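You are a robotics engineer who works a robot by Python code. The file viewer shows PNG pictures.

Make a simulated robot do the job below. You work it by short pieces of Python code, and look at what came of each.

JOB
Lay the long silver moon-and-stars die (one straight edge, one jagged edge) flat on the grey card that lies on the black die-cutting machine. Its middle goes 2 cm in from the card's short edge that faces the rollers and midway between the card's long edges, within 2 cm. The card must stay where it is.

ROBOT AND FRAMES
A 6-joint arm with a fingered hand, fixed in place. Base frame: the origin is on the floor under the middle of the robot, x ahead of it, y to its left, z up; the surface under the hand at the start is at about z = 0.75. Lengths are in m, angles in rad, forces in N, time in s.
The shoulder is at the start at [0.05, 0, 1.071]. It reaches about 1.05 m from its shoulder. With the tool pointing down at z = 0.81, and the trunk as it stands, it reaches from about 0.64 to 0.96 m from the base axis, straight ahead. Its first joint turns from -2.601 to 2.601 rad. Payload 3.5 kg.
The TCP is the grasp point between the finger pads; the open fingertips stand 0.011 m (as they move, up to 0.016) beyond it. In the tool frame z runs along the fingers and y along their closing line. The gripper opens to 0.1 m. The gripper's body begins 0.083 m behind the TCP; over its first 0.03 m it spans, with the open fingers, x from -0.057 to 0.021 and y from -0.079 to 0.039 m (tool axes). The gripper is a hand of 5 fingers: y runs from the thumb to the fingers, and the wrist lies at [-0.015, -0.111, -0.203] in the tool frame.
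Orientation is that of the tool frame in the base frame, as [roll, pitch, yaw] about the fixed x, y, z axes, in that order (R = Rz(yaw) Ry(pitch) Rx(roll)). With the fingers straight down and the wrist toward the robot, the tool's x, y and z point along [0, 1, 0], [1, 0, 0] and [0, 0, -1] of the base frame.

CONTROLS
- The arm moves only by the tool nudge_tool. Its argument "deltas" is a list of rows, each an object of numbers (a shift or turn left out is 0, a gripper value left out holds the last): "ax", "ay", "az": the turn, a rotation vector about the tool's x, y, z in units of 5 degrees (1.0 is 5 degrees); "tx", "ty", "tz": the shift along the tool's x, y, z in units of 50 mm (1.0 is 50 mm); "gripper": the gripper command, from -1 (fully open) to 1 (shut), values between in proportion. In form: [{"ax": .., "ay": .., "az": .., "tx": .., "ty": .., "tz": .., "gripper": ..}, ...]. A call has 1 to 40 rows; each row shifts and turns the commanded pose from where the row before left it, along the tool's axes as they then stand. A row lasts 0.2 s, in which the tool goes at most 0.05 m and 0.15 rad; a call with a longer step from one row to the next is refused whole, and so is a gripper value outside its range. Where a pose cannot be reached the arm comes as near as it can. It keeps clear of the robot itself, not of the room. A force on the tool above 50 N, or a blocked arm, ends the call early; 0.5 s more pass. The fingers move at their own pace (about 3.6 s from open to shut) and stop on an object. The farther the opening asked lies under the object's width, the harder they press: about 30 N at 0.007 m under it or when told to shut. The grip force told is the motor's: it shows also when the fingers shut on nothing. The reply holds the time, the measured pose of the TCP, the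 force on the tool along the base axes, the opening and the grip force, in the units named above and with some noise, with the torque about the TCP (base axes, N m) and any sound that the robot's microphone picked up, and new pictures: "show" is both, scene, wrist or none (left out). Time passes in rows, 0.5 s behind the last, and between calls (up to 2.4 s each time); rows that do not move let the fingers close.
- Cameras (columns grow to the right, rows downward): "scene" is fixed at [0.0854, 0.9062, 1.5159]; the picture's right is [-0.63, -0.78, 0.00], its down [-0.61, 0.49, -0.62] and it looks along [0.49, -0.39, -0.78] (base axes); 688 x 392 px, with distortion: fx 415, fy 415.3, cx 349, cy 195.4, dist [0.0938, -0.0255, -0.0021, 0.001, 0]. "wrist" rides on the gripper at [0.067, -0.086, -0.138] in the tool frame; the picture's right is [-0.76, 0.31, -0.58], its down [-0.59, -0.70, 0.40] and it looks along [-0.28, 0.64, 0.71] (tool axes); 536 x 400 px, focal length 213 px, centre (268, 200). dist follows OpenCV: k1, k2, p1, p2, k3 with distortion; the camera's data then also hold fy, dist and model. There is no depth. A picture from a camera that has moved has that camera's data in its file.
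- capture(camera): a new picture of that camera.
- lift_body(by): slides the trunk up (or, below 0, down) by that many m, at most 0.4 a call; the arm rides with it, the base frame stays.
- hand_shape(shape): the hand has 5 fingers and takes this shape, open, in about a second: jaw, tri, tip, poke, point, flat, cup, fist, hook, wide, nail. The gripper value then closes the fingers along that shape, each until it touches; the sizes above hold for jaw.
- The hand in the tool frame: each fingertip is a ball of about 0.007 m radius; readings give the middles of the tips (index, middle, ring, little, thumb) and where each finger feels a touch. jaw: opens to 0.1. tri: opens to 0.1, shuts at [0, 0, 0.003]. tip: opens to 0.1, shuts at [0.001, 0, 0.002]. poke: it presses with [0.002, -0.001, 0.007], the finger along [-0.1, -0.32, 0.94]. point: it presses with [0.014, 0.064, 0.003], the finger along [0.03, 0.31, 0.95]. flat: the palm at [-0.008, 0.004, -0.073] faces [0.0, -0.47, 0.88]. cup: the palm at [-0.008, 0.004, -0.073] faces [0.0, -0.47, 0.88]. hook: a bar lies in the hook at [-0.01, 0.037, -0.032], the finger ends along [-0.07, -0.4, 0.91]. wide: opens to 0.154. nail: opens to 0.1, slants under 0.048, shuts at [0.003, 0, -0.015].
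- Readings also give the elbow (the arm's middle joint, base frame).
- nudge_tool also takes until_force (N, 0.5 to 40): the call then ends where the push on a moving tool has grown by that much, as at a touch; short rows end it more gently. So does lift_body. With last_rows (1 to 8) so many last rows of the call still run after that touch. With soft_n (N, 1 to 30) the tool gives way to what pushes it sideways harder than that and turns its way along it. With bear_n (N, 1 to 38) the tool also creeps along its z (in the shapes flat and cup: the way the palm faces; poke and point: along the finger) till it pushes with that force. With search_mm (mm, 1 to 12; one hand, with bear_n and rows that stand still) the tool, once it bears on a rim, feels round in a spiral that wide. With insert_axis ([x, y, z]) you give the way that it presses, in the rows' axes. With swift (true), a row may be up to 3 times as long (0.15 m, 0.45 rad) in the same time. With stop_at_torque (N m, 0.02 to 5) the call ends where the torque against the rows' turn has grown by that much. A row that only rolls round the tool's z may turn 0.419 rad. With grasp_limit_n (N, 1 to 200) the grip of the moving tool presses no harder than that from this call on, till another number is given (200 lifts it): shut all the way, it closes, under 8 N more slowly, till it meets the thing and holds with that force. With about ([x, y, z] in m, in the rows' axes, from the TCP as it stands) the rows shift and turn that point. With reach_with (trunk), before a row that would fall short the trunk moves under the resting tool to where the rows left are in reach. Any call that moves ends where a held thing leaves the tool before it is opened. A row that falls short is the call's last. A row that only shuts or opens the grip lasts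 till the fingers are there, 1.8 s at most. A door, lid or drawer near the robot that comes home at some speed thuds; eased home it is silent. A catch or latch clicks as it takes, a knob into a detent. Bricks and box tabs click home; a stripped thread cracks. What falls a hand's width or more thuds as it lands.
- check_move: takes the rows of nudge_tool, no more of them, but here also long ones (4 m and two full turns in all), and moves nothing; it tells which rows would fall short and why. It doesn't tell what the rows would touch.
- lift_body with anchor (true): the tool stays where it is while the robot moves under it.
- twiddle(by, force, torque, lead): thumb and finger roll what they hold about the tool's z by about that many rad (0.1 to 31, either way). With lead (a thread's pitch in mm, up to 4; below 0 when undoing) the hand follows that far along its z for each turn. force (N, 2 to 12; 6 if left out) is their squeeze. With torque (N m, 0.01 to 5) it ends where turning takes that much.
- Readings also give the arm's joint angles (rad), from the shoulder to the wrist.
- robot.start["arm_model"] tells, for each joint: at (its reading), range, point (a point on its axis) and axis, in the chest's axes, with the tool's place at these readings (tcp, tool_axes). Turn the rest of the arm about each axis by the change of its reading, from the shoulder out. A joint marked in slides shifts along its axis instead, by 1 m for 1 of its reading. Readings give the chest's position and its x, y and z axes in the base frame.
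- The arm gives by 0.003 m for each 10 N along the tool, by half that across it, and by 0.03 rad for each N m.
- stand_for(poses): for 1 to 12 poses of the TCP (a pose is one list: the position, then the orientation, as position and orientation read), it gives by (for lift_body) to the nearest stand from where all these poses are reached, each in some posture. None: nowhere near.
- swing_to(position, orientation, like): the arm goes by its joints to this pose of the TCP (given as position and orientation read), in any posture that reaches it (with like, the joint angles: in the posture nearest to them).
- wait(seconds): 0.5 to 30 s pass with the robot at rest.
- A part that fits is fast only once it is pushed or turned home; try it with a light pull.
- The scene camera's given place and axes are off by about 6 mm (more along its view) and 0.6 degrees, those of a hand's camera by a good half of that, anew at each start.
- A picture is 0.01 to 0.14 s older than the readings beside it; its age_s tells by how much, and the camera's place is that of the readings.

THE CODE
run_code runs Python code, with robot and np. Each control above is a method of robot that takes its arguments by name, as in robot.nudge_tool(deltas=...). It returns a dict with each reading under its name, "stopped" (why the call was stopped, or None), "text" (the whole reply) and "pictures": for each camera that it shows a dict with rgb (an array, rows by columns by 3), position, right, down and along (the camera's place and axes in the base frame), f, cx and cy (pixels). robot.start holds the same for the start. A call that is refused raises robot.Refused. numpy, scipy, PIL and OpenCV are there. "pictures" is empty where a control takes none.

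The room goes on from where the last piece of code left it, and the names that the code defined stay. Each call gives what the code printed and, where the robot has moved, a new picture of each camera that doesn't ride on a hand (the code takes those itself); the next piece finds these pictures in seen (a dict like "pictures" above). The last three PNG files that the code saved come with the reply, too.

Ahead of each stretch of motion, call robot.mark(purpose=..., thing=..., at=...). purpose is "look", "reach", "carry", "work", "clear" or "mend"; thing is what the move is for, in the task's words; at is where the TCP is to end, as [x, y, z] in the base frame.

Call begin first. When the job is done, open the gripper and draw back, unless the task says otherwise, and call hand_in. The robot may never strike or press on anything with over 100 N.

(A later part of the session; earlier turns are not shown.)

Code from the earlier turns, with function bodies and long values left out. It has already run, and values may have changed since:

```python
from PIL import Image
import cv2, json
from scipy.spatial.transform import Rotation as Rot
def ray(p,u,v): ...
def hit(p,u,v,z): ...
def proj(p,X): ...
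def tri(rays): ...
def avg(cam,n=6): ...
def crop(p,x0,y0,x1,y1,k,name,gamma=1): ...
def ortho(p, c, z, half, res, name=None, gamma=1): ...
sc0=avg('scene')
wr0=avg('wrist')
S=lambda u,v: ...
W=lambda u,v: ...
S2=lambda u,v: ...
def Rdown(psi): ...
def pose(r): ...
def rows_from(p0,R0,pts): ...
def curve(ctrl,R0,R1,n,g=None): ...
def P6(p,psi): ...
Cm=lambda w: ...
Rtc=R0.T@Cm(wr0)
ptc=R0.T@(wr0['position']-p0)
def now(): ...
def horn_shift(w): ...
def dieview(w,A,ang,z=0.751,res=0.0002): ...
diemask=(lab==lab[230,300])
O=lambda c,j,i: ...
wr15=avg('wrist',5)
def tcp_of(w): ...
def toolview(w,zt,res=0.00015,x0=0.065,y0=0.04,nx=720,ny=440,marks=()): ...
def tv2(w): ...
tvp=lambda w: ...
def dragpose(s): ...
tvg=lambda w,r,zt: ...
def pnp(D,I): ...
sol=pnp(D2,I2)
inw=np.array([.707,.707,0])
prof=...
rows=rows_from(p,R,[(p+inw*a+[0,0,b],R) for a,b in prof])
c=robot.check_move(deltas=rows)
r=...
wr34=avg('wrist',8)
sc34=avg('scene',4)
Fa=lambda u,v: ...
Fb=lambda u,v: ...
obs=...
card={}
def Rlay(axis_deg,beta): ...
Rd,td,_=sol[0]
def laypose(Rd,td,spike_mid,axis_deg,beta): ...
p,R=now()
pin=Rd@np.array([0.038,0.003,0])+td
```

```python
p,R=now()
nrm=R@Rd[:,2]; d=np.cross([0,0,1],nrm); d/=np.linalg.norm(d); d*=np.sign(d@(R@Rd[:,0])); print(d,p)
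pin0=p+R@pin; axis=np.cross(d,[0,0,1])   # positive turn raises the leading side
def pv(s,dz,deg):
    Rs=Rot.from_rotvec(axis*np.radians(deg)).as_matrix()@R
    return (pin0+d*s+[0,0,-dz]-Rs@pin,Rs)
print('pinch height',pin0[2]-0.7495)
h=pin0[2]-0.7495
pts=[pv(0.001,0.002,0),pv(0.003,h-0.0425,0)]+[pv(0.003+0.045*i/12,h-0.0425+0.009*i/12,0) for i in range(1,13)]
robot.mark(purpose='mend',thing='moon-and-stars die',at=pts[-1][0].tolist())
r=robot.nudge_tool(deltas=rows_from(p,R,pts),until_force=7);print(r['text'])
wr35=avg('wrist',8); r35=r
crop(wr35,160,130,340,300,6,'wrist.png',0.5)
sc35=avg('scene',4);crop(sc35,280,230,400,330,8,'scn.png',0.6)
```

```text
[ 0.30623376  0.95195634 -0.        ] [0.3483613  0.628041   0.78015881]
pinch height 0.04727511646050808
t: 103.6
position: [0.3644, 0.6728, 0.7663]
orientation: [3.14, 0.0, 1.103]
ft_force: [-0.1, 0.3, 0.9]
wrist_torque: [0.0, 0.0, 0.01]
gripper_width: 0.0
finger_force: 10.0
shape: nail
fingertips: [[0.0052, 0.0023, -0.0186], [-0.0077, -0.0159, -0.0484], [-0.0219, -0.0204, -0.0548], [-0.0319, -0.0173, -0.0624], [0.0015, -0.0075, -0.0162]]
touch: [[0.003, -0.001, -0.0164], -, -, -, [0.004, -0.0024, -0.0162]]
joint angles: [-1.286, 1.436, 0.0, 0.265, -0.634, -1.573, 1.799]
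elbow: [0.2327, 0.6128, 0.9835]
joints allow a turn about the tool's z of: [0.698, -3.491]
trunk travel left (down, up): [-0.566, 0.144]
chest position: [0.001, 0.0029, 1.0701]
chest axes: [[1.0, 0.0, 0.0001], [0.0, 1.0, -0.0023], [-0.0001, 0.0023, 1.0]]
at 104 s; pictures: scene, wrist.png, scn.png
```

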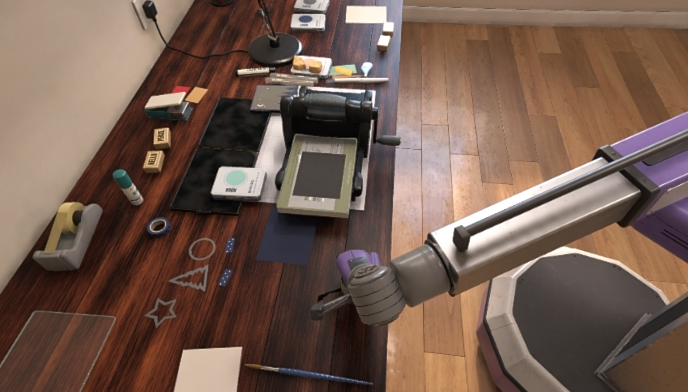

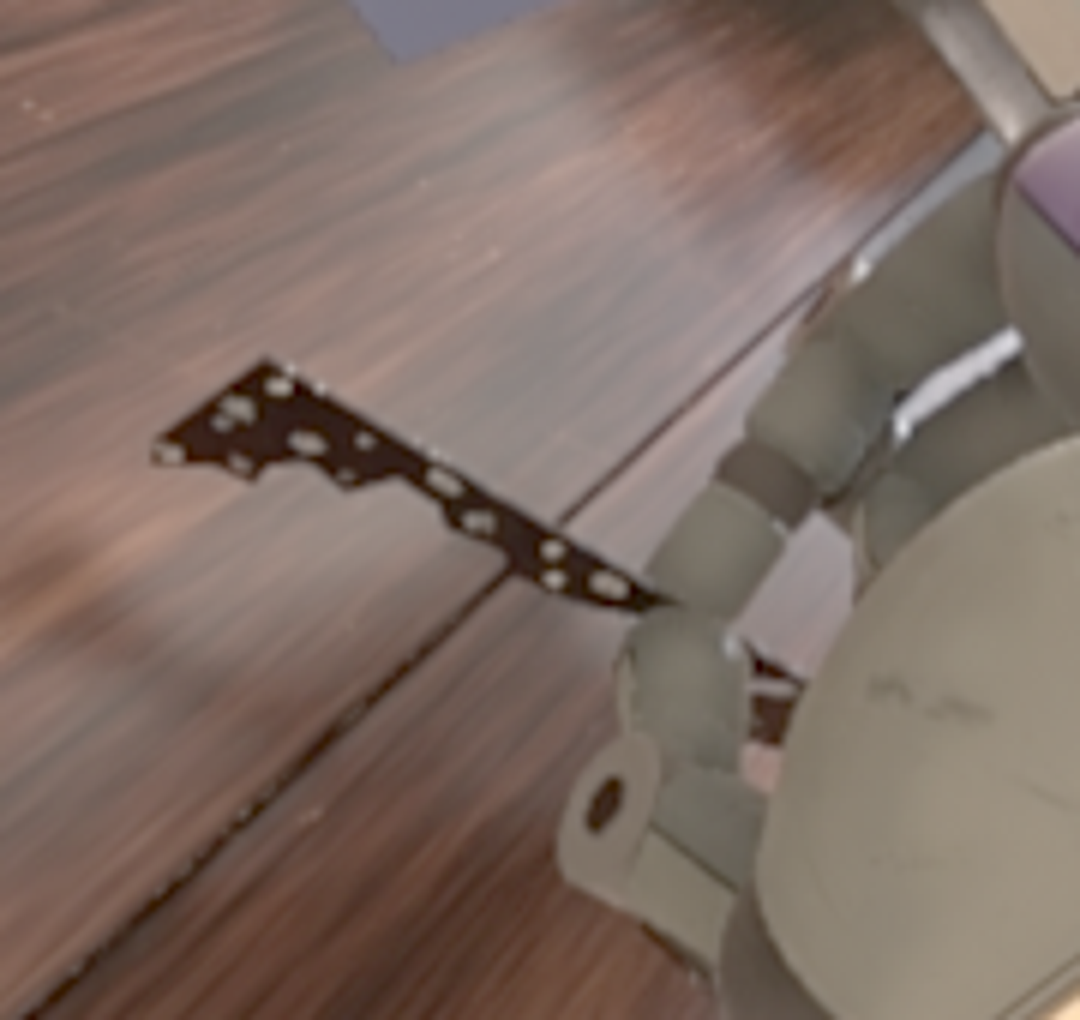

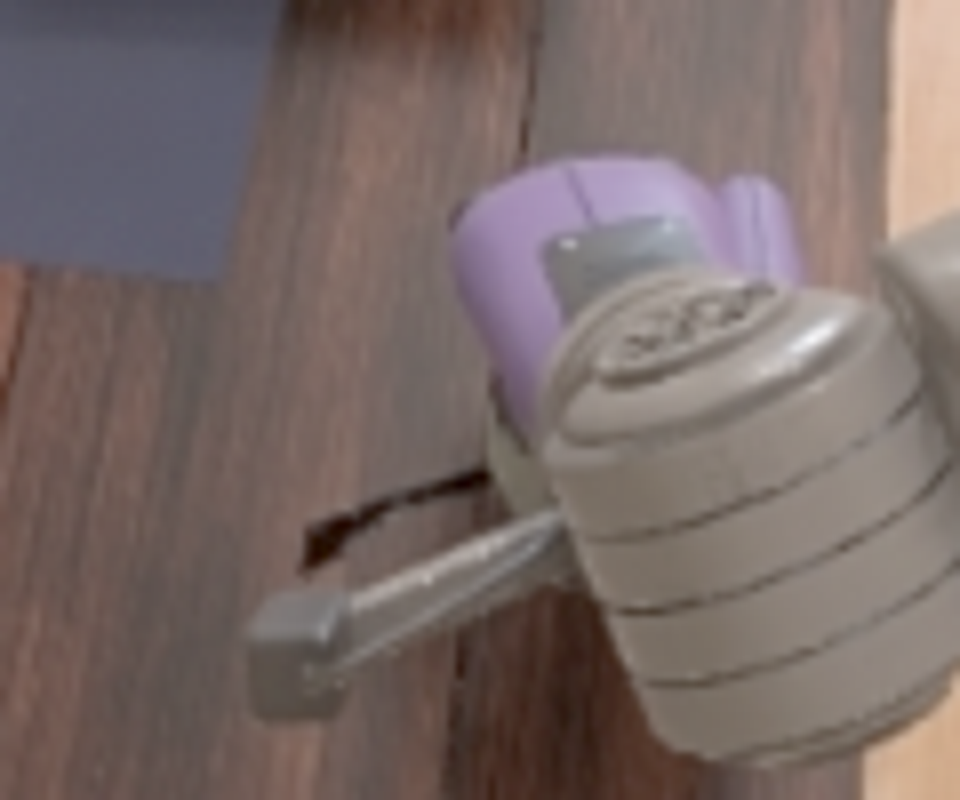

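```python
from scipy.optimize import least_squares
def fit(D,I,Rd,td,pinch=(0.0045,-0.0003,-0.0162)):
    D3=np.c_[D,np.zeros(len(D))]
    def f(x):
        R_=Rd@Rot.from_rotvec(x[:3]).as_matrix();t_=td+x[3:]
        c=((D3@R_.T+t_)-ptc)@Rtc;uv=c[:,:2]/c[:,2:]*wr0['f']+[268,200]
        return np.r_[(uv-I).ravel(),(R_[:,2]@(np.array(pinch)-t_))*700]
    s=least_squares(f,np.zeros(6),x_scale=[1,1,1,.05,.05,.05]);return Rd@Rot.from_rotvec(s.x[:3]).as_matrix(),td+s.x[3:],np.sqrt((s.fun**2).mean())
D3_=np.array([(99.6,-0.4),(96.6,34.4),(87.2,26.4),(79.4,16.4),(49.8,4.2),(67.6,6.4),(75.4,3.2),(88.8,10.6),(90.4,23.2)])/1000
I3=(np.array([(267,354),(138,462),(252,482),(345,492),(608,584),(479,520),(443,481),(307,443),(238,462)],float)+.5)/6-.5+[160,130]
Rd3,td3,e=fit(D3_,I3,Rd,td);print(e);print(Rd3.round(3),td3.round(4))
def report(Rd,td,r,z0):
    p,R=now()
    for nm,t in (('index',r['fingertips'][0]),('thumb',r['fingertips'][4]),('touch',[0.0042,-0.0011,-0.0161])): print(nm,(Rd.T@(np.array(t)-td)*1000).round(1))
    for q in [(12,34.6),(96.6,34.4),(100,0),(0,0)]:
        T=Rd@np.array([q[0],q[1],0])/1000+td;X=p+R@T;print(q,(T*1000).round(1),X.round(4),'h',round((X[2]-z0)*1000,1))
report(Rd3,td3,r35,0.7495)
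```

```text
0.39219728336139426
[[ 0.965  0.172 -0.198]
 [-0.205  0.023 -0.979]
 [-0.164  0.985  0.058]] [-0.032   0.007  -0.0141]
index [37.6  1.9 -3.1]
thumb [35.7  3.4  7.4]
touch [36.9  4.1  0.6]
(12, 34.6) [-14.5   5.3  18. ] [0.3606 0.6583 0.7496] h 0.1
(96.6, 34.4) [ 67.1 -12.    4. ] [0.382  0.739  0.7634] h 13.9
(100, 0) [ 64.5 -13.5 -30.5] [0.3794 0.7375 0.7978] h 48.3
(0, 0) [-32.    7.  -14.1] [0.3541 0.6421 0.7817] h 32.2
at 104 s; pictures: none, as the robot has not moved
```

```python
p,R=now(); pin=np.array([0.004,-0.001,-0.016]); pin0=p+R@pin
pts=[pv(0.018*s,0.0032*s,5*s) for s in [0.06,0.2,0.38,0.56,0.74,0.9,1.0]]
rows=rows_from(p,R,pts);c=robot.check_move(deltas=rows);print(c['text'])
robot.mark(purpose='mend',thing='moon-and-stars die',at=pts[-1][0].tolist())
r=robot.nudge_tool(deltas=rows,until_force=5);print(r['text'])
wr36=avg('wrist',8); r36=r
crop(wr36,160,130,340,300,6,'wrist.png',0.5)
```

```text
every row is in reach
fingertips at the last pose, as now bent (base frame): [[0.375, 0.694, 0.781], [0.351, 0.688, 0.81], [0.341, 0.677, 0.816], [0.339, 0.666, 0.822], [0.364, 0.696, 0.779]]
t: 105.5
position: [0.3692, 0.6941, 0.7647]
orientation: [-3.126, -0.088, 1.101]
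ft_force: [0.2, -0.2, 0.6]
wrist_torque: [-0.05, 0.04, -0.05]
gripper_width: 0.0
finger_force: 9.8
shape: nail
fingertips: [[0.0052, 0.0023, -0.0186], [-0.0077, -0.0159, -0.0484], [-0.0219, -0.0204, -0.0548], [-0.0319, -0.0173, -0.0624], [0.0015, -0.0075, -0.0162]]
touch: [[0.003, -0.0013, -0.0161], -, -, -, [0.0032, -0.002, -0.0161]]
joint angles: [-1.286, 1.431, 0.0, 0.267, -0.635, -1.496, 1.855]
elbow: [0.2278, 0.6136, 0.9824]
joints allow a turn about the tool's z of: [0.524, -3.491]
trunk travel left (down, up): [-0.566, 0.144]
chest position: [0.001, 0.0029, 1.07]
chest axes: [[1.0, 0.0, 0.0001], [0.0, 1.0, -0.0023], [-0.0001, 0.0023, 1.0]]
at 106 s; pictures: scene, wrist.png
```

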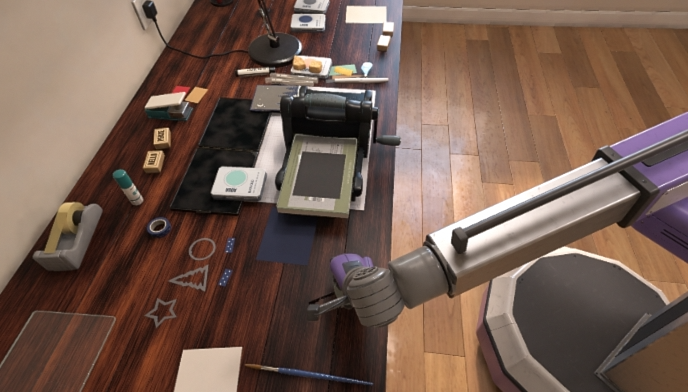

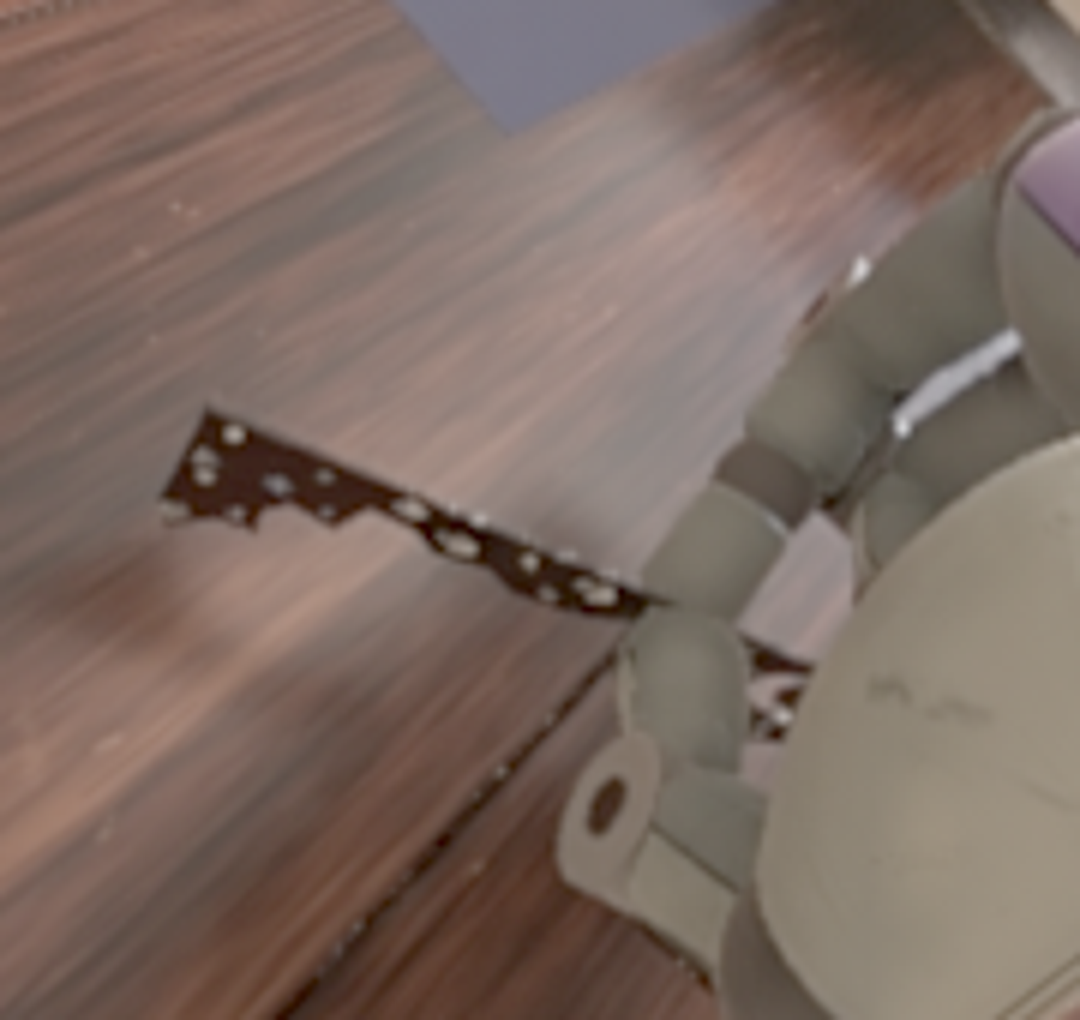

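```python
I4=(np.array([(207,405),(155,526),(257,533),(335,528),(597,592),(458,543),(409,508),(277,485),(238,515)],float)+.5)/6-.5+[160,130]
Rd4,td4,e=fit(D3_,I4,Rd3,td3);print(e);print(Rd4.round(3),td4.round(4));report(Rd4,td4,r36,0.7495)
cA,cB=np.array([0.691,0.551,0.814]),np.array([0.618,0.479,0.814])
uc=(cA-cB)/np.linalg.norm(cA-cB);ac=np.array([uc[1],-uc[0],0]);angc=np.degrees(np.arctan2(uc[1],uc[0]))
sp=(cA+cB)/2-0.0055*ac
P,Rt=laypose(Rd4,td4,sp+[0,0,0.014],angc,28)
p,R=now()
pts=curve([p,p+[0,0,0.13],P-0.09*ac+[0,0,0.06],P],R,Rt,22)
rows=rows_from(p,R,pts)
print(P,max(np.linalg.norm([q['tx'],q['ty'],q['tz']]) for q in rows))
for q in pts[::2]:
    s_=[q[0]+q[1]@(Rd4@np.array(k)+td4) for k in ([.012,.0346,0],[.0966,.0344,0])]
    print([(round(float((x-sp)@ac),3),round(float(x[2]),3)) for x in s_],end=' ')
c=robot.check_move(deltas=rows_from(p,R,pts+[(P-[0,0,0.018],Rt),(P-0.02*ac+[0,0,0.005],Rt)]));print('\n',c['text'])
if e<0.8 and 'every row' in c['text']:
    robot.mark(purpose='carry',thing='moon-and-stars die',at=(P-[0,0,0.014]).tolist())
    r=robot.nudge_tool(deltas=rows);print(r['text'])
    wr37=avg('wrist',8); r37=r
    crop(wr37,150,130,350,320,6,'wrist.png',0.7)
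    Image.fromarray(wr37['rgb']).resize((1072,800),Image.LANCZOS).save('wristfull.png')
    sc37=avg('scene',4);crop(sc37,260,75,410,230,7,'scn.png',0.7)
```

```text
0.4427027293941255
[[ 0.977 -0.049 -0.208]
 [-0.205  0.061 -0.977]
 [ 0.06   0.997  0.05 ]] [-0.032   0.0068 -0.0229]
index [37.5  2.2 -3.1]
thumb [36.1  4.1  7.3]
touch [37.4  4.5  0.5]
(12, 34.6) [-22.    6.5  12.4] [0.3646 0.6729 0.75  ] h 0.5
(96.6, 34.4) [ 60.7 -10.9  17.2] [0.3863 0.7547 0.7526] h 3.1
(100, 0) [ 65.7 -13.7 -16.8] [0.3851 0.7575 0.787 ] h 37.5
(0, 0) [-32.    6.8 -22.9] [0.3594 0.6609 0.7841] h 34.6
[0.63406886 0.51297985 0.83955292] 0.6061488963628232
[(-0.311, 0.752), (-0.353, 0.754)] [(-0.309, 0.767), (-0.351, 0.769)] [(-0.302, 0.793), (-0.34, 0.794)] [(-0.28, 0.821), (-0.314, 0.822)] [(-0.241, 0.846), (-0.27, 0.845)] [(-0.189, 0.861), (-0.211, 0.859)] [(-0.13, 0.864), (-0.147, 0.863)] [(-0.078, 0.858), (-0.088, 0.857)] [(-0.038, 0.847), (-0.043, 0.846)] [(-0.013, 0.836), (-0.015, 0.835)] [(-0.001, 0.829), (-0.002, 0.829)] 
 every row is in reach
fingertips at the last pose, as now bent (base frame): [[0.621, 0.53, 0.862], [0.591, 0.545, 0.88], [0.575, 0.542, 0.882], [0.566, 0.536, 0.888], [0.614, 0.536, 0.856]]
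t: 110.2
position: [0.6377, 0.5098, 0.8378]
orientation: [2.719, -0.145, 0.616]
ft_force: [-0.4, 0.1, 0.2]
wrist_torque: [0.0, -0.01, 0.03]
gripper_width: 0.0
finger_force: 10.1
shape: nail
fingertips: [[0.0052, 0.0023, -0.0186], [-0.008, -0.015, -0.0489], [-0.0226, -0.02, -0.0551], [-0.0324, -0.0169, -0.0628], [0.002, -0.007, -0.0162]]
touch: [[0.0037, -0.001, -0.0159], -, -, -, [0.0039, -0.0017, -0.0156]]
joint angles: [-0.956, 1.452, 0.0, 0.309, -1.037, -1.74, 1.97]
elbow: [0.4423, 0.5578, 0.99]
joints allow a turn about the tool's z of: [0.175, -3.665]
trunk travel left (down, up): [-0.566, 0.144]
chest position: [0.0007, 0.002, 1.0712]
chest axes: [[1.0, 0.0, -0.0006], [0.0, 1.0, -0.0021], [0.0006, 0.0021, 1.0]]
at 110 s; pictures: scene, wrist.png, wristfull.png, scn.png
```

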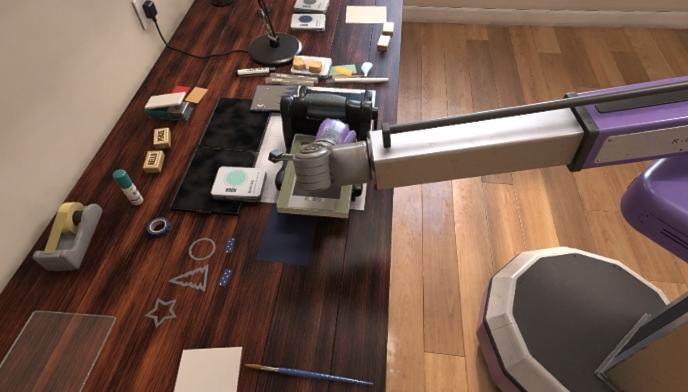

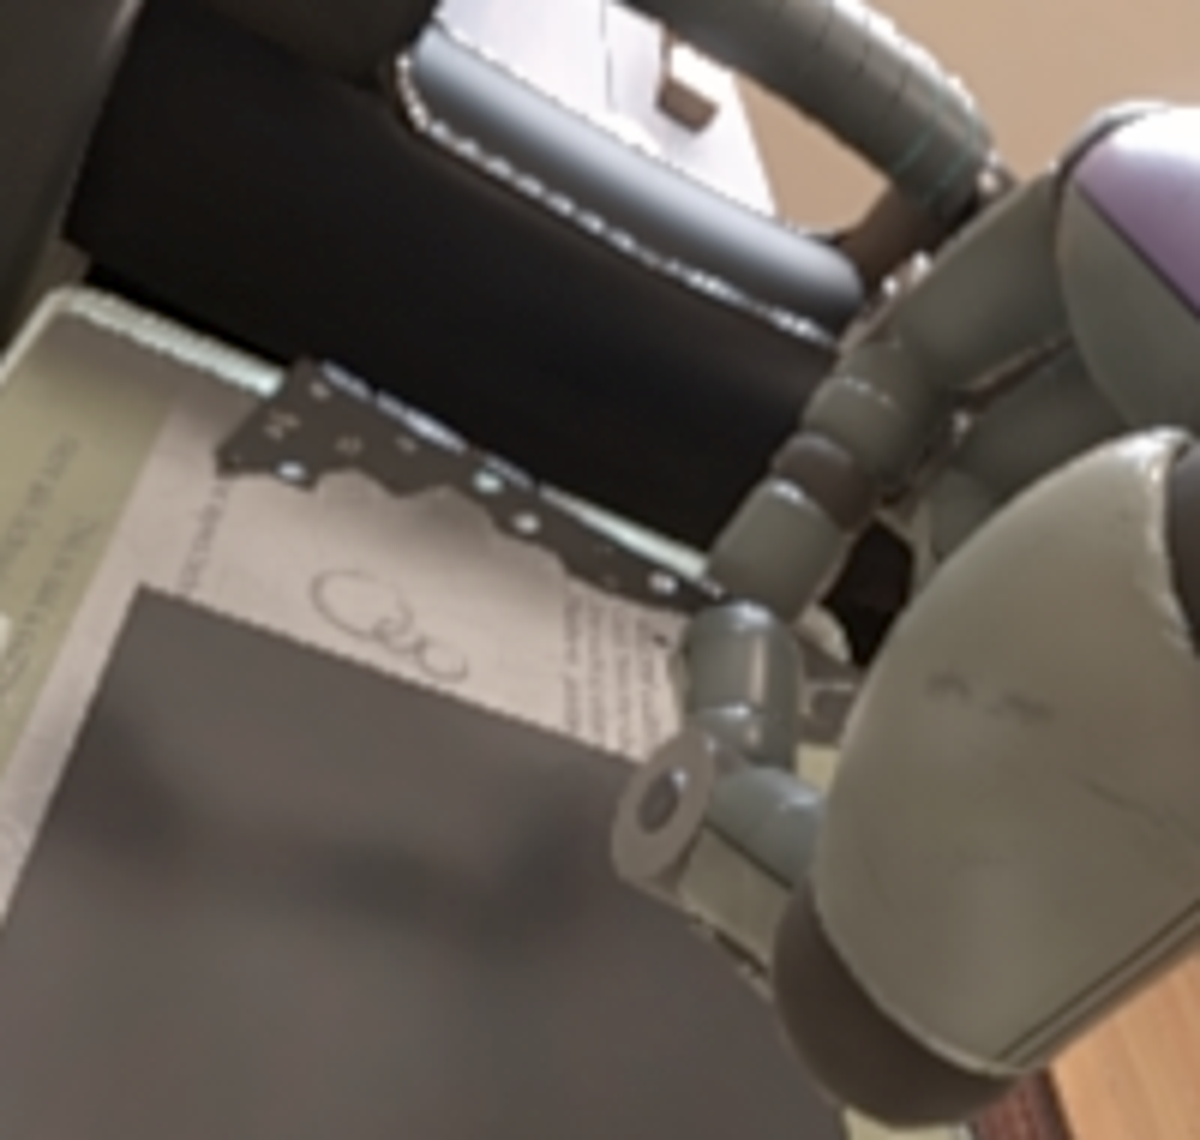

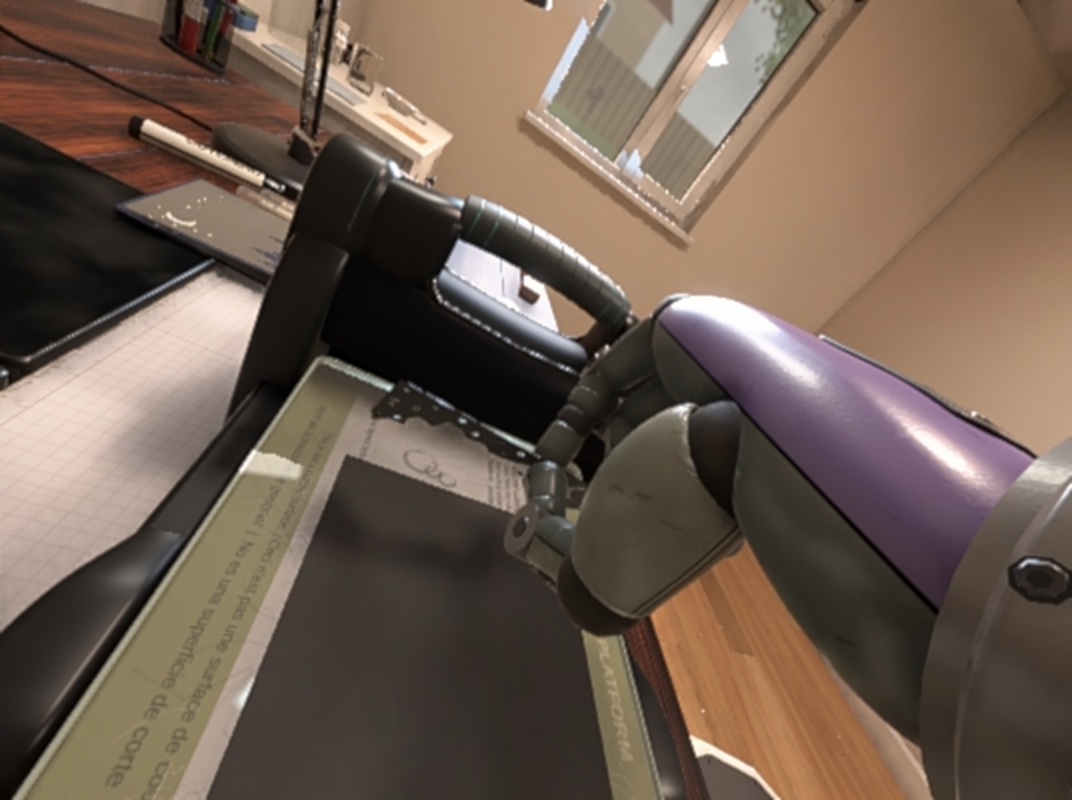

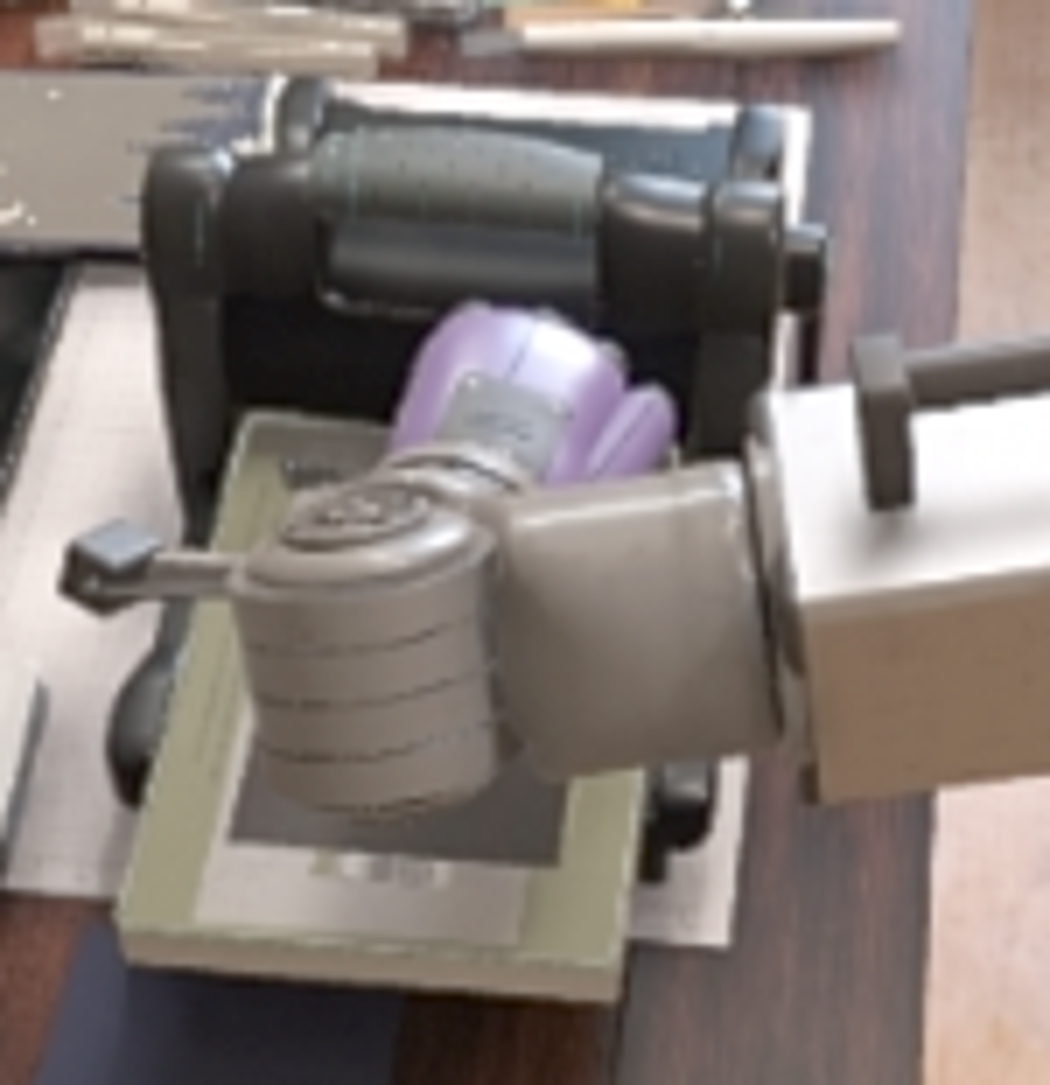

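```python
Fc=lambda u,v:((u+.5)/6-.5+150,(v+.5)/6-.5+130)
I5=np.array([Fc(*q) for q in [(300,354),(209,476),(313,492),(402,497),(663,582),(526,521),(488,482),(349,444),(292,470)]])
Rd5,td5,e=fit(D3_,I5,Rd4,td4);print(e);print(Rd5.round(3),td5.round(4));report(Rd5,td5,r37,0.814)
X,e=tri([ray(w,*q) for w,q in obs['A'][:3]]+[ray(wr37,*Fc(143,584))]);print('A',X,e)
X2,e=tri([ray(wr0,*W(407,333)),ray(wr37,*Fc(143,584))]);print('A2',X2,e)
X2,e=tri([ray(wr0,*W(549,553)),ray(wr37,*Fc(662,640))]);print('dot',X2,e)
for z in (0.811,0.814):
    q=[hit(wr37,*k,z) for k in (Fc(143,584),Fc(630,763),S2(211,796),S2(607,796),S2(582,632))]
    print(z,[(round(float((x-cA)@uc*1000),1),round(float((x-cA)@ac*1000),1)) for x in q])
p,R=now()
for k in [(12,34.6),(96.6,34.4),(100,0),(0,0)]:
    x=p+R@(Rd5@np.array([*k,0])/1000+td5);print(k,round((x-cA)@uc*1000,1),round((x-cA)@ac*1000,1),round((x[2]-.814)*1000,1),((proj(sc37,x+[.003,.007,0])[0]-[260,75])*7).round())
cnt=max(cv2.findContours(diemask.astype(np.uint8),cv2.RETR_EXTERNAL,cv2.CHAIN_APPROX_NONE)[0],key=len)[::4,0]
allc=[c_[::3,0] for c_ in cv2.findContours(diemask.astype(np.uint8),cv2.RETR_LIST,cv2.CHAIN_APPROX_NONE)[0]]
outl=np.vstack([np.c_[0.115-c_[:,0]*.0002,0.048-c_[:,1]*.0002,np.zeros(len(c_))] for c_ in allc])
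def overlay(w,Rd,td,name,box=(170,170,310,270),k=9):
    x0,y0,x1,y1=box;a=(255*(w['rgb'][y0:y1,x0:x1]/255.)**.6).astype(np.uint8)
    im=cv2.resize(a,None,fx=k,fy=k,interpolation=cv2.INTER_CUBIC)
    c=((outl@Rd.T+td)-ptc)@Rtc;uv=c[:,:2]/c[:,2:]*w['f']+[268,200]
    for u_,v_ in (uv-[x0,y0]+.5)*k: cv2.circle(im,(int(u_),int(v_)),1,(0,255,0),-1)
    Image.fromarray(im).save(name)
overlay(wr37,Rd5,td5,'ov.png')
```

```text
0.34534138822946586
[[ 0.984  0.069 -0.167]
 [-0.17   0.036 -0.985]
 [-0.062  0.997  0.047]] [-0.032   0.0052 -0.0188]
index [37.   2.7 -3.4]
thumb [35.3  4.5  6.4]
touch [36.5  5.   0.2]
(12, 34.6) [-17.8   4.4  14.9] [0.6281 0.4944 0.8245] h 10.5
(96.6, 34.4) [ 65.4 -10.    9.5] [0.6868 0.5544 0.8353] h 21.3
(100, 0) [ 66.4 -11.8 -25. ] [0.6749 0.5654 0.8659] h 51.9
(0, 0) [-32.    5.2 -18.8] [0.6055 0.4945 0.8533] h 39.3
A [0.69038144 0.55141067 0.81379108] [np.float64(0.0014684769313523338), np.float64(0.0010451737486791538), np.float64(0.0010003327213689284), np.float64(0.0021610239780496137)]
A2 [0.69163474 0.55216142 0.81166993] [np.float64(0.0011862269463897054), np.float64(0.0011862269463896737)]
dot [0.65411307 0.47420294 0.81230464] [np.float64(0.0012990853384794694), np.float64(0.001299085338479698)]
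0.811 [(0.4, -0.8), (-73.7, -1.8), (-0.5, -102.5), (-102.0, -97.6), (-104.0, -49.2)]
0.814 [(0.5, -4.0), (-71.8, -4.9), (-0.3, -103.3), (-99.4, -98.5), (-101.3, -51.2)]
(12, 34.6) -84.5 -3.8 10.5 [544. 540.]
(96.6, 34.4) -0.6 -5.4 21.3 [290. 499.]
(100, 0) -1.4 -21.6 51.9 [274. 466.]
(0, 0) -100.6 -19.9 39.3 [585. 517.]
at 110 s; pictures: ov.png
```

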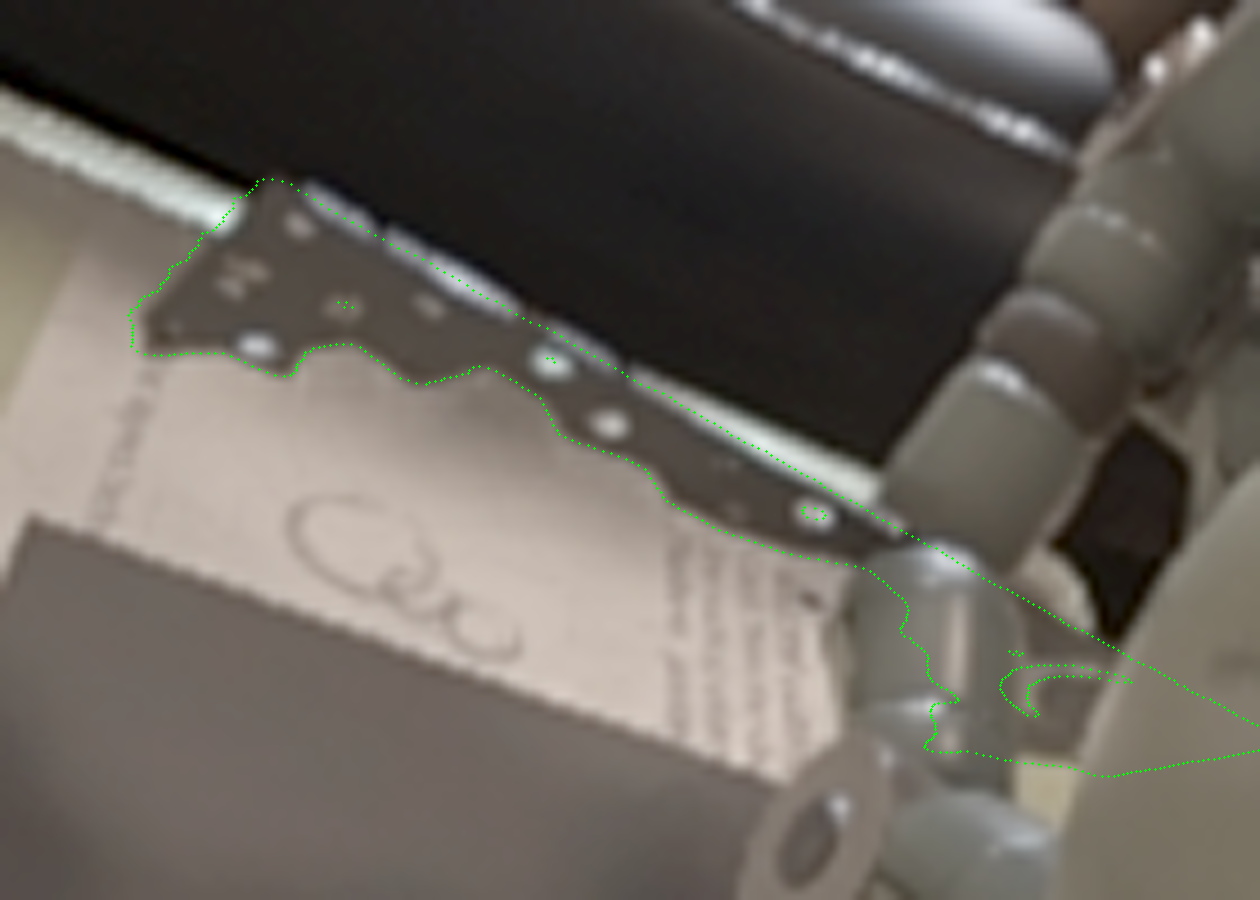

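```python
p,R=now()
sp=cA-0.051*uc-0.008*ac; sp[2]=0.8135
P1,R1=laypose(Rd5,td5,sp,angc-0.4,28)
rv=Rot.from_matrix(R.T@R1).as_rotvec();print(np.degrees(rv))
for frac in (0.9,0.8,0.7,0.55):
    Rt=R@Rot.from_rotvec(rv*frac).as_matrix()
    P=sp-Rt@(Rd5@np.array([0.05,0.0345,0])+td5)
    P[2]+=0.8135-(P+Rt@(Rd5@np.array([.012,.0346,0])+td5))[2]
    pts=curve([p,P+[0,0,0.012],P+[0,0,0.005]],R,Rt,6)+[(P+[0,0,dz],Rt) for dz in (0.003,0.0012,0)]
    c=robot.check_move(deltas=rows_from(p,R,pts+[(P-[0,0,0.003],Rt),(P-0.015*ac+[0,0,0.008],Rt)]))
    wv=P+Rt@np.array([-0.015,-0.111,-0.203]);L=np.linalg.norm(wv-[0.05,0,1.071]);print(frac,L,c['text'].split('\n')[0])
    if 'every row' in c['text'] and L<0.809: break
robot.mark(purpose='carry',thing='moon-and-stars die',at=P.tolist())
r=robot.nudge_tool(deltas=rows_from(p,R,pts),until_force=2.5);print(r['text'])
wr38=avg('wrist',8); r38=r
overlay(wr38,Rd5,td5,'ov.png')
p,R=now();print(p-P)
for z in (0.811,0.814):
    pass
for k in [(12,34.6),(96.6,34.4),(100,0),(0,0)]:
    x=p+R@(Rd5@np.array([*k,0])/1000+td5);print(k,round((x-cA)@uc*1000,1),round((x-cA)@ac*1000,1),round((x[2]-.814)*1000,1))
crop(wr38,150,130,350,320,6,'wrist.png',0.6)
```

```text
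[-1.32620009 -7.01106689 -1.83059932]
0.9 0.8097809649776356 every row is in reach
0.8 0.8074589453343874 every row is in reach
t: 112.2
position: [0.6296, 0.5119, 0.8259]
orientation: [2.704, -0.041, 0.597]
ft_force: [0.3, 0.0, -0.3]
wrist_torque: [0.01, 0.04, 0.0]
gripper_width: 0.0
finger_force: 10.0
shape: nail
fingertips: [[0.0052, 0.0023, -0.0186], [-0.008, -0.015, -0.0489], [-0.0226, -0.02, -0.0551], [-0.0324, -0.0169, -0.0628], [0.002, -0.007, -0.0162]]
touch: [[0.0035, -0.0017, -0.0154], -, -, -, [0.003, -0.0021, -0.0156]]
joint angles: [-0.958, 1.438, 0.0, 0.325, -1.026, -1.801, 1.902]
elbow: [0.4505, 0.5709, 0.9792]
joints allow a turn about the tool's z of: [0.0, -3.316]
trunk travel left (down, up): [-0.566, 0.144]
chest position: [0.0007, 0.002, 1.0712]
chest axes: [[1.0, 0.0, -0.0005], [0.0, 1.0, -0.0022], [0.0005, 0.0022, 1.0]]
[-0.00101709 -0.00080886  0.00092959]
(12, 34.6) -90.3 -8.2 0.4
(96.6, 34.4) -5.7 -8.2 2.6
(100, 0) -3.0 -24.3 33.1
(0, 0) -103.0 -24.4 30.7
at 112 s; pictures: scene, ov.png, wrist.png
```

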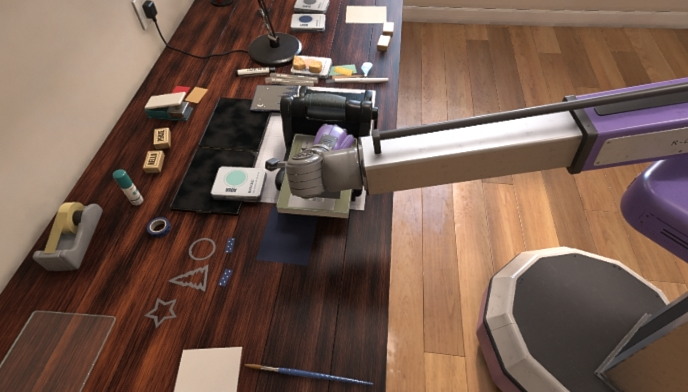

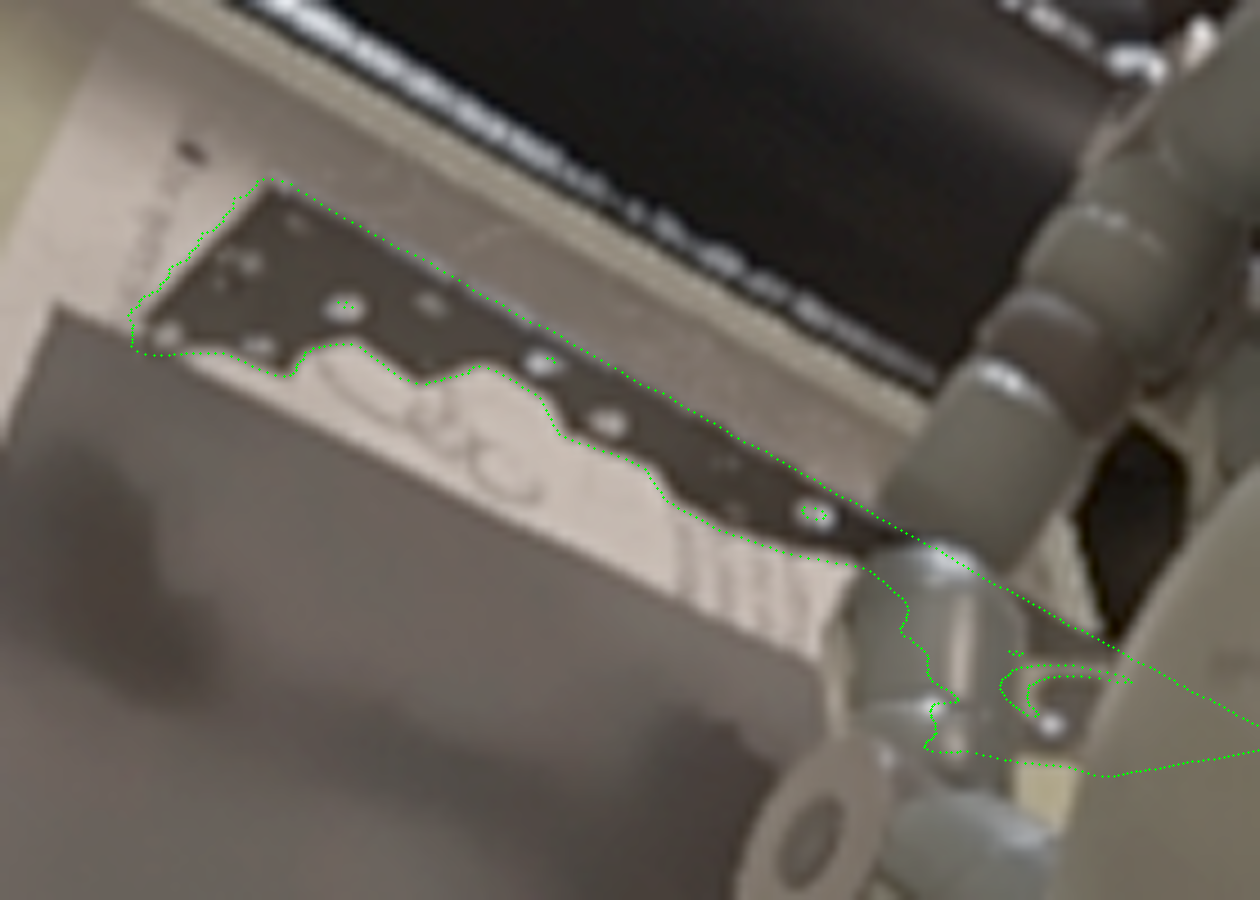

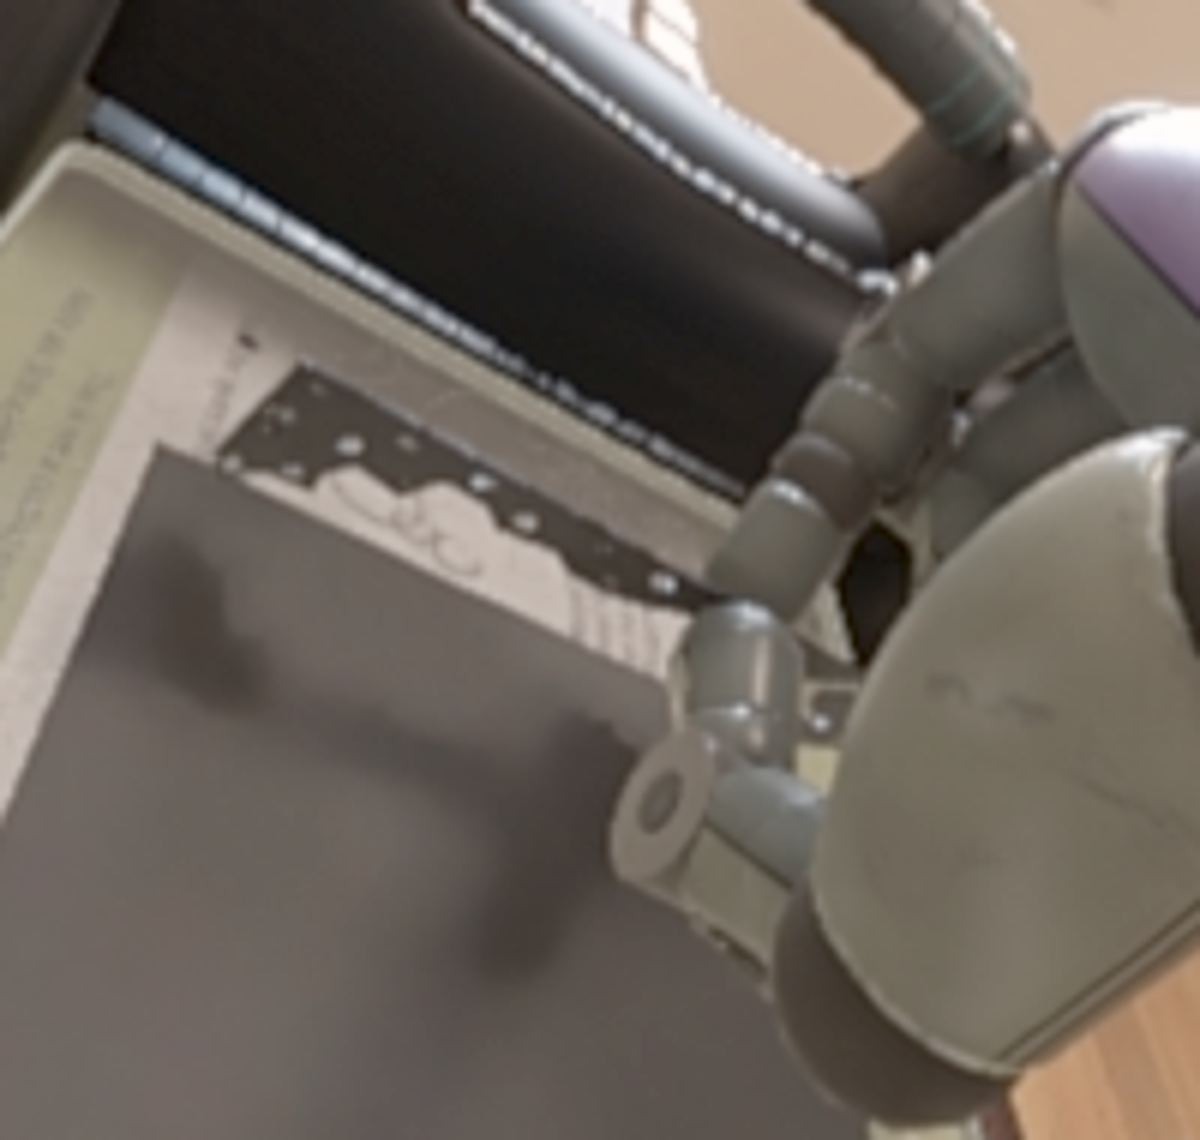

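```python
p,R=now()
for z in (0.811,0.8125):
    x=hit(wr38,*Fc(157,441),z);print(z,(x-cA)@uc,(x-cA)@ac)
dv=0.0017*uc+[0,0,-0.0032]
r=robot.nudge_tool(deltas=rows_from(p,R,[(p+0.0012*uc+[0,0,-0.001],R),(p+0.0017*uc+[0,0,-0.0022],R),(p+dv,R)]),until_force=2.5);print(r['text'])
wr39=avg('wrist',8); r39=r
overlay(wr39,Rd5,td5,'ov.png')
p,R=now()
for k in [(12,34.6),(96.6,34.4),(100,0),(0,0)]:
    x=p+R@(Rd5@np.array([*k,0])/1000+td5);print(k,round((x-cA)@uc*1000,1),round((x-cA)@ac*1000,1),round((x[2]-.814)*1000,1))
```

```text
0.811 0.0006815037833996308 0.0005806392066988257
0.8125 0.0008934006854603028 -0.0013613766785416843
t: 113.3
position: [0.6319, 0.5121, 0.8234]
orientation: [2.704, -0.041, 0.597]
ft_force: [0.8, -0.2, 1.1]
wrist_torque: [0.03, -0.03, 0.01]
gripper_width: 0.0
finger_force: 9.8
shape: nail
fingertips: [[0.0052, 0.0023, -0.0186], [-0.008, -0.015, -0.0489], [-0.0226, -0.02, -0.0551], [-0.0324, -0.0169, -0.0628], [0.002, -0.007, -0.0162]]
touch: [[0.0028, -0.0009, -0.0159], -, -, -, [0.0038, -0.0018, -0.0159]]
joint angles: [-0.958, 1.433, 0.0, 0.326, -1.026, -1.799, 1.906]
elbow: [0.4563, 0.5736, 0.9719]
joints allow a turn about the tool's z of: [0.0, -3.491]
trunk travel left (down, up): [-0.566, 0.144]
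chest position: [0.0007, 0.002, 1.0712]
chest axes: [[1.0, 0.0, -0.0005], [0.0, 1.0, -0.0022], [0.0005, 0.0022, 1.0]]
(12, 34.6) -88.6 -7.9 -3.4
(96.6, 34.4) -4.0 -7.8 -1.2
(100, 0) -1.3 -24.0 29.2
(0, 0) -101.3 -24.1 26.9
at 113 s; pictures: scene, ov.png
```

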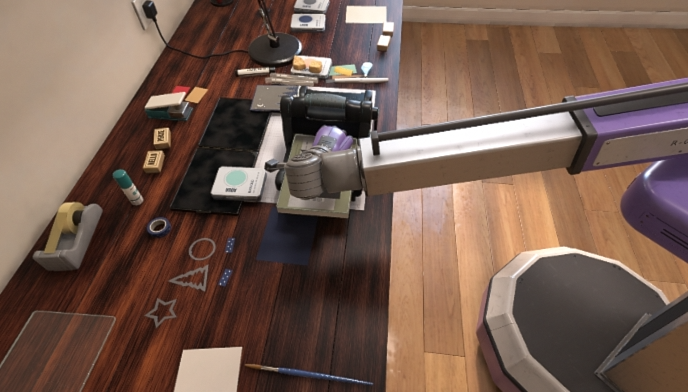

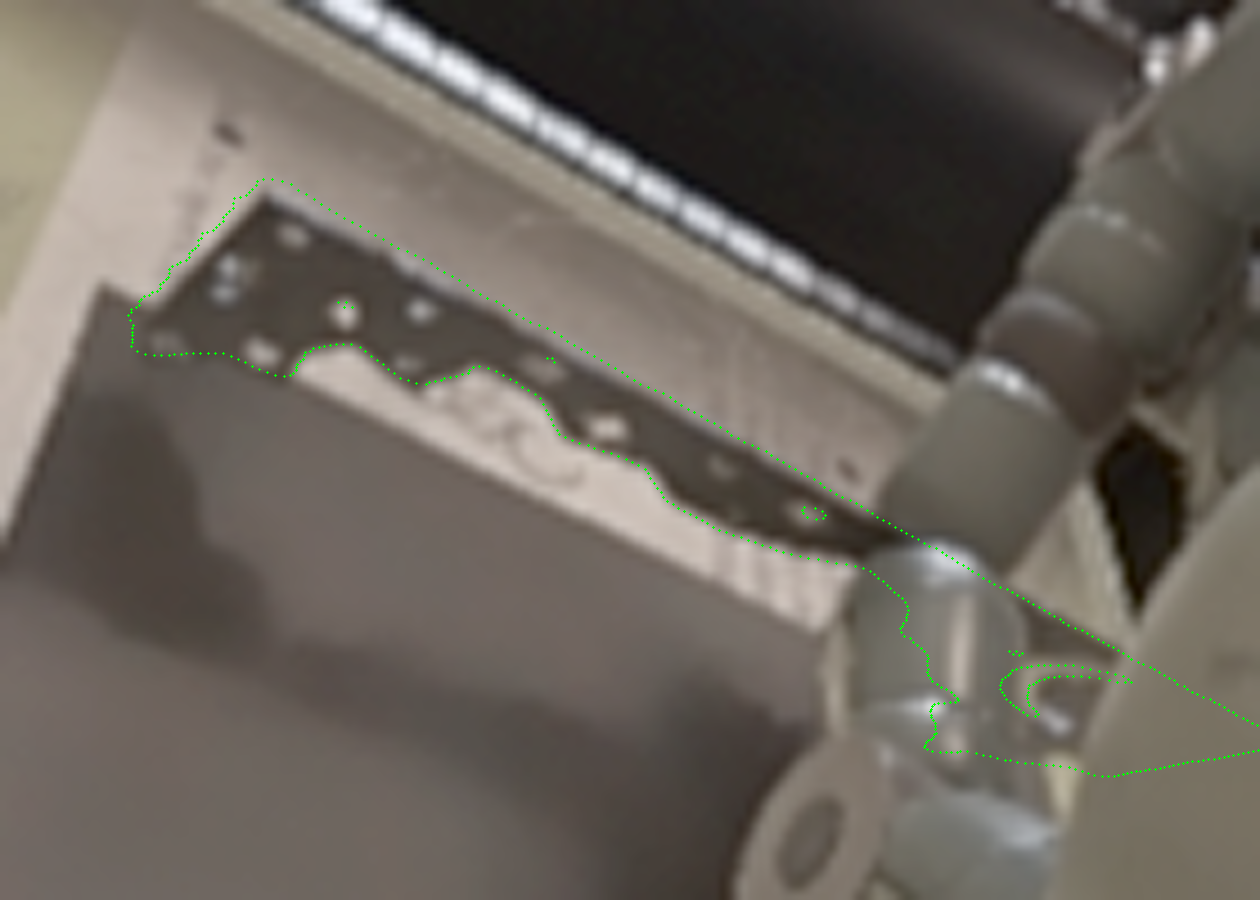

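```python
p,R=now()
robot.mark(purpose='clear',thing='moon-and-stars die',at=(p-0.02*ac).tolist())
r=robot.nudge_tool(deltas=[dict(gripper=0.76),{}]);print(r['text'])
wr40=avg('wrist',6); r40=r
crop(wr40,150,130,350,320,6,'wrist.png',0.6)
```

```text
t: 115.1
position: [0.6318, 0.512, 0.8234]
orientation: [2.704, -0.041, 0.597]
ft_force: [-0.2, -0.4, 1.0]
mean force: [0.16, -0.23, 0.06]
wrist_torque: [-0.04, -0.03, -0.01]
gripper_width: 0.0124
finger_force: 0.1
shape: nail
fingertips: [[0.0037, 0.014, -0.0147], [-0.0082, -0.0116, -0.0347], [-0.0238, -0.017, -0.0411], [-0.0339, -0.0162, -0.0501], [0.003, -0.0146, -0.0147]]
joint angles: [-0.958, 1.433, 0.0, 0.326, -1.026, -1.799, 1.906]
elbow: [0.4563, 0.5736, 0.9719]
joints allow a turn about the tool's z of: [0.0, -3.491]
trunk travel left (down, up): [-0.566, 0.144]
chest position: [0.0007, 0.002, 1.0712]
chest axes: [[1.0, 0.0, -0.0005], [0.0, 1.0, -0.0022], [0.0005, 0.0022, 1.0]]
at 115 s; pictures: scene, wrist.png
```

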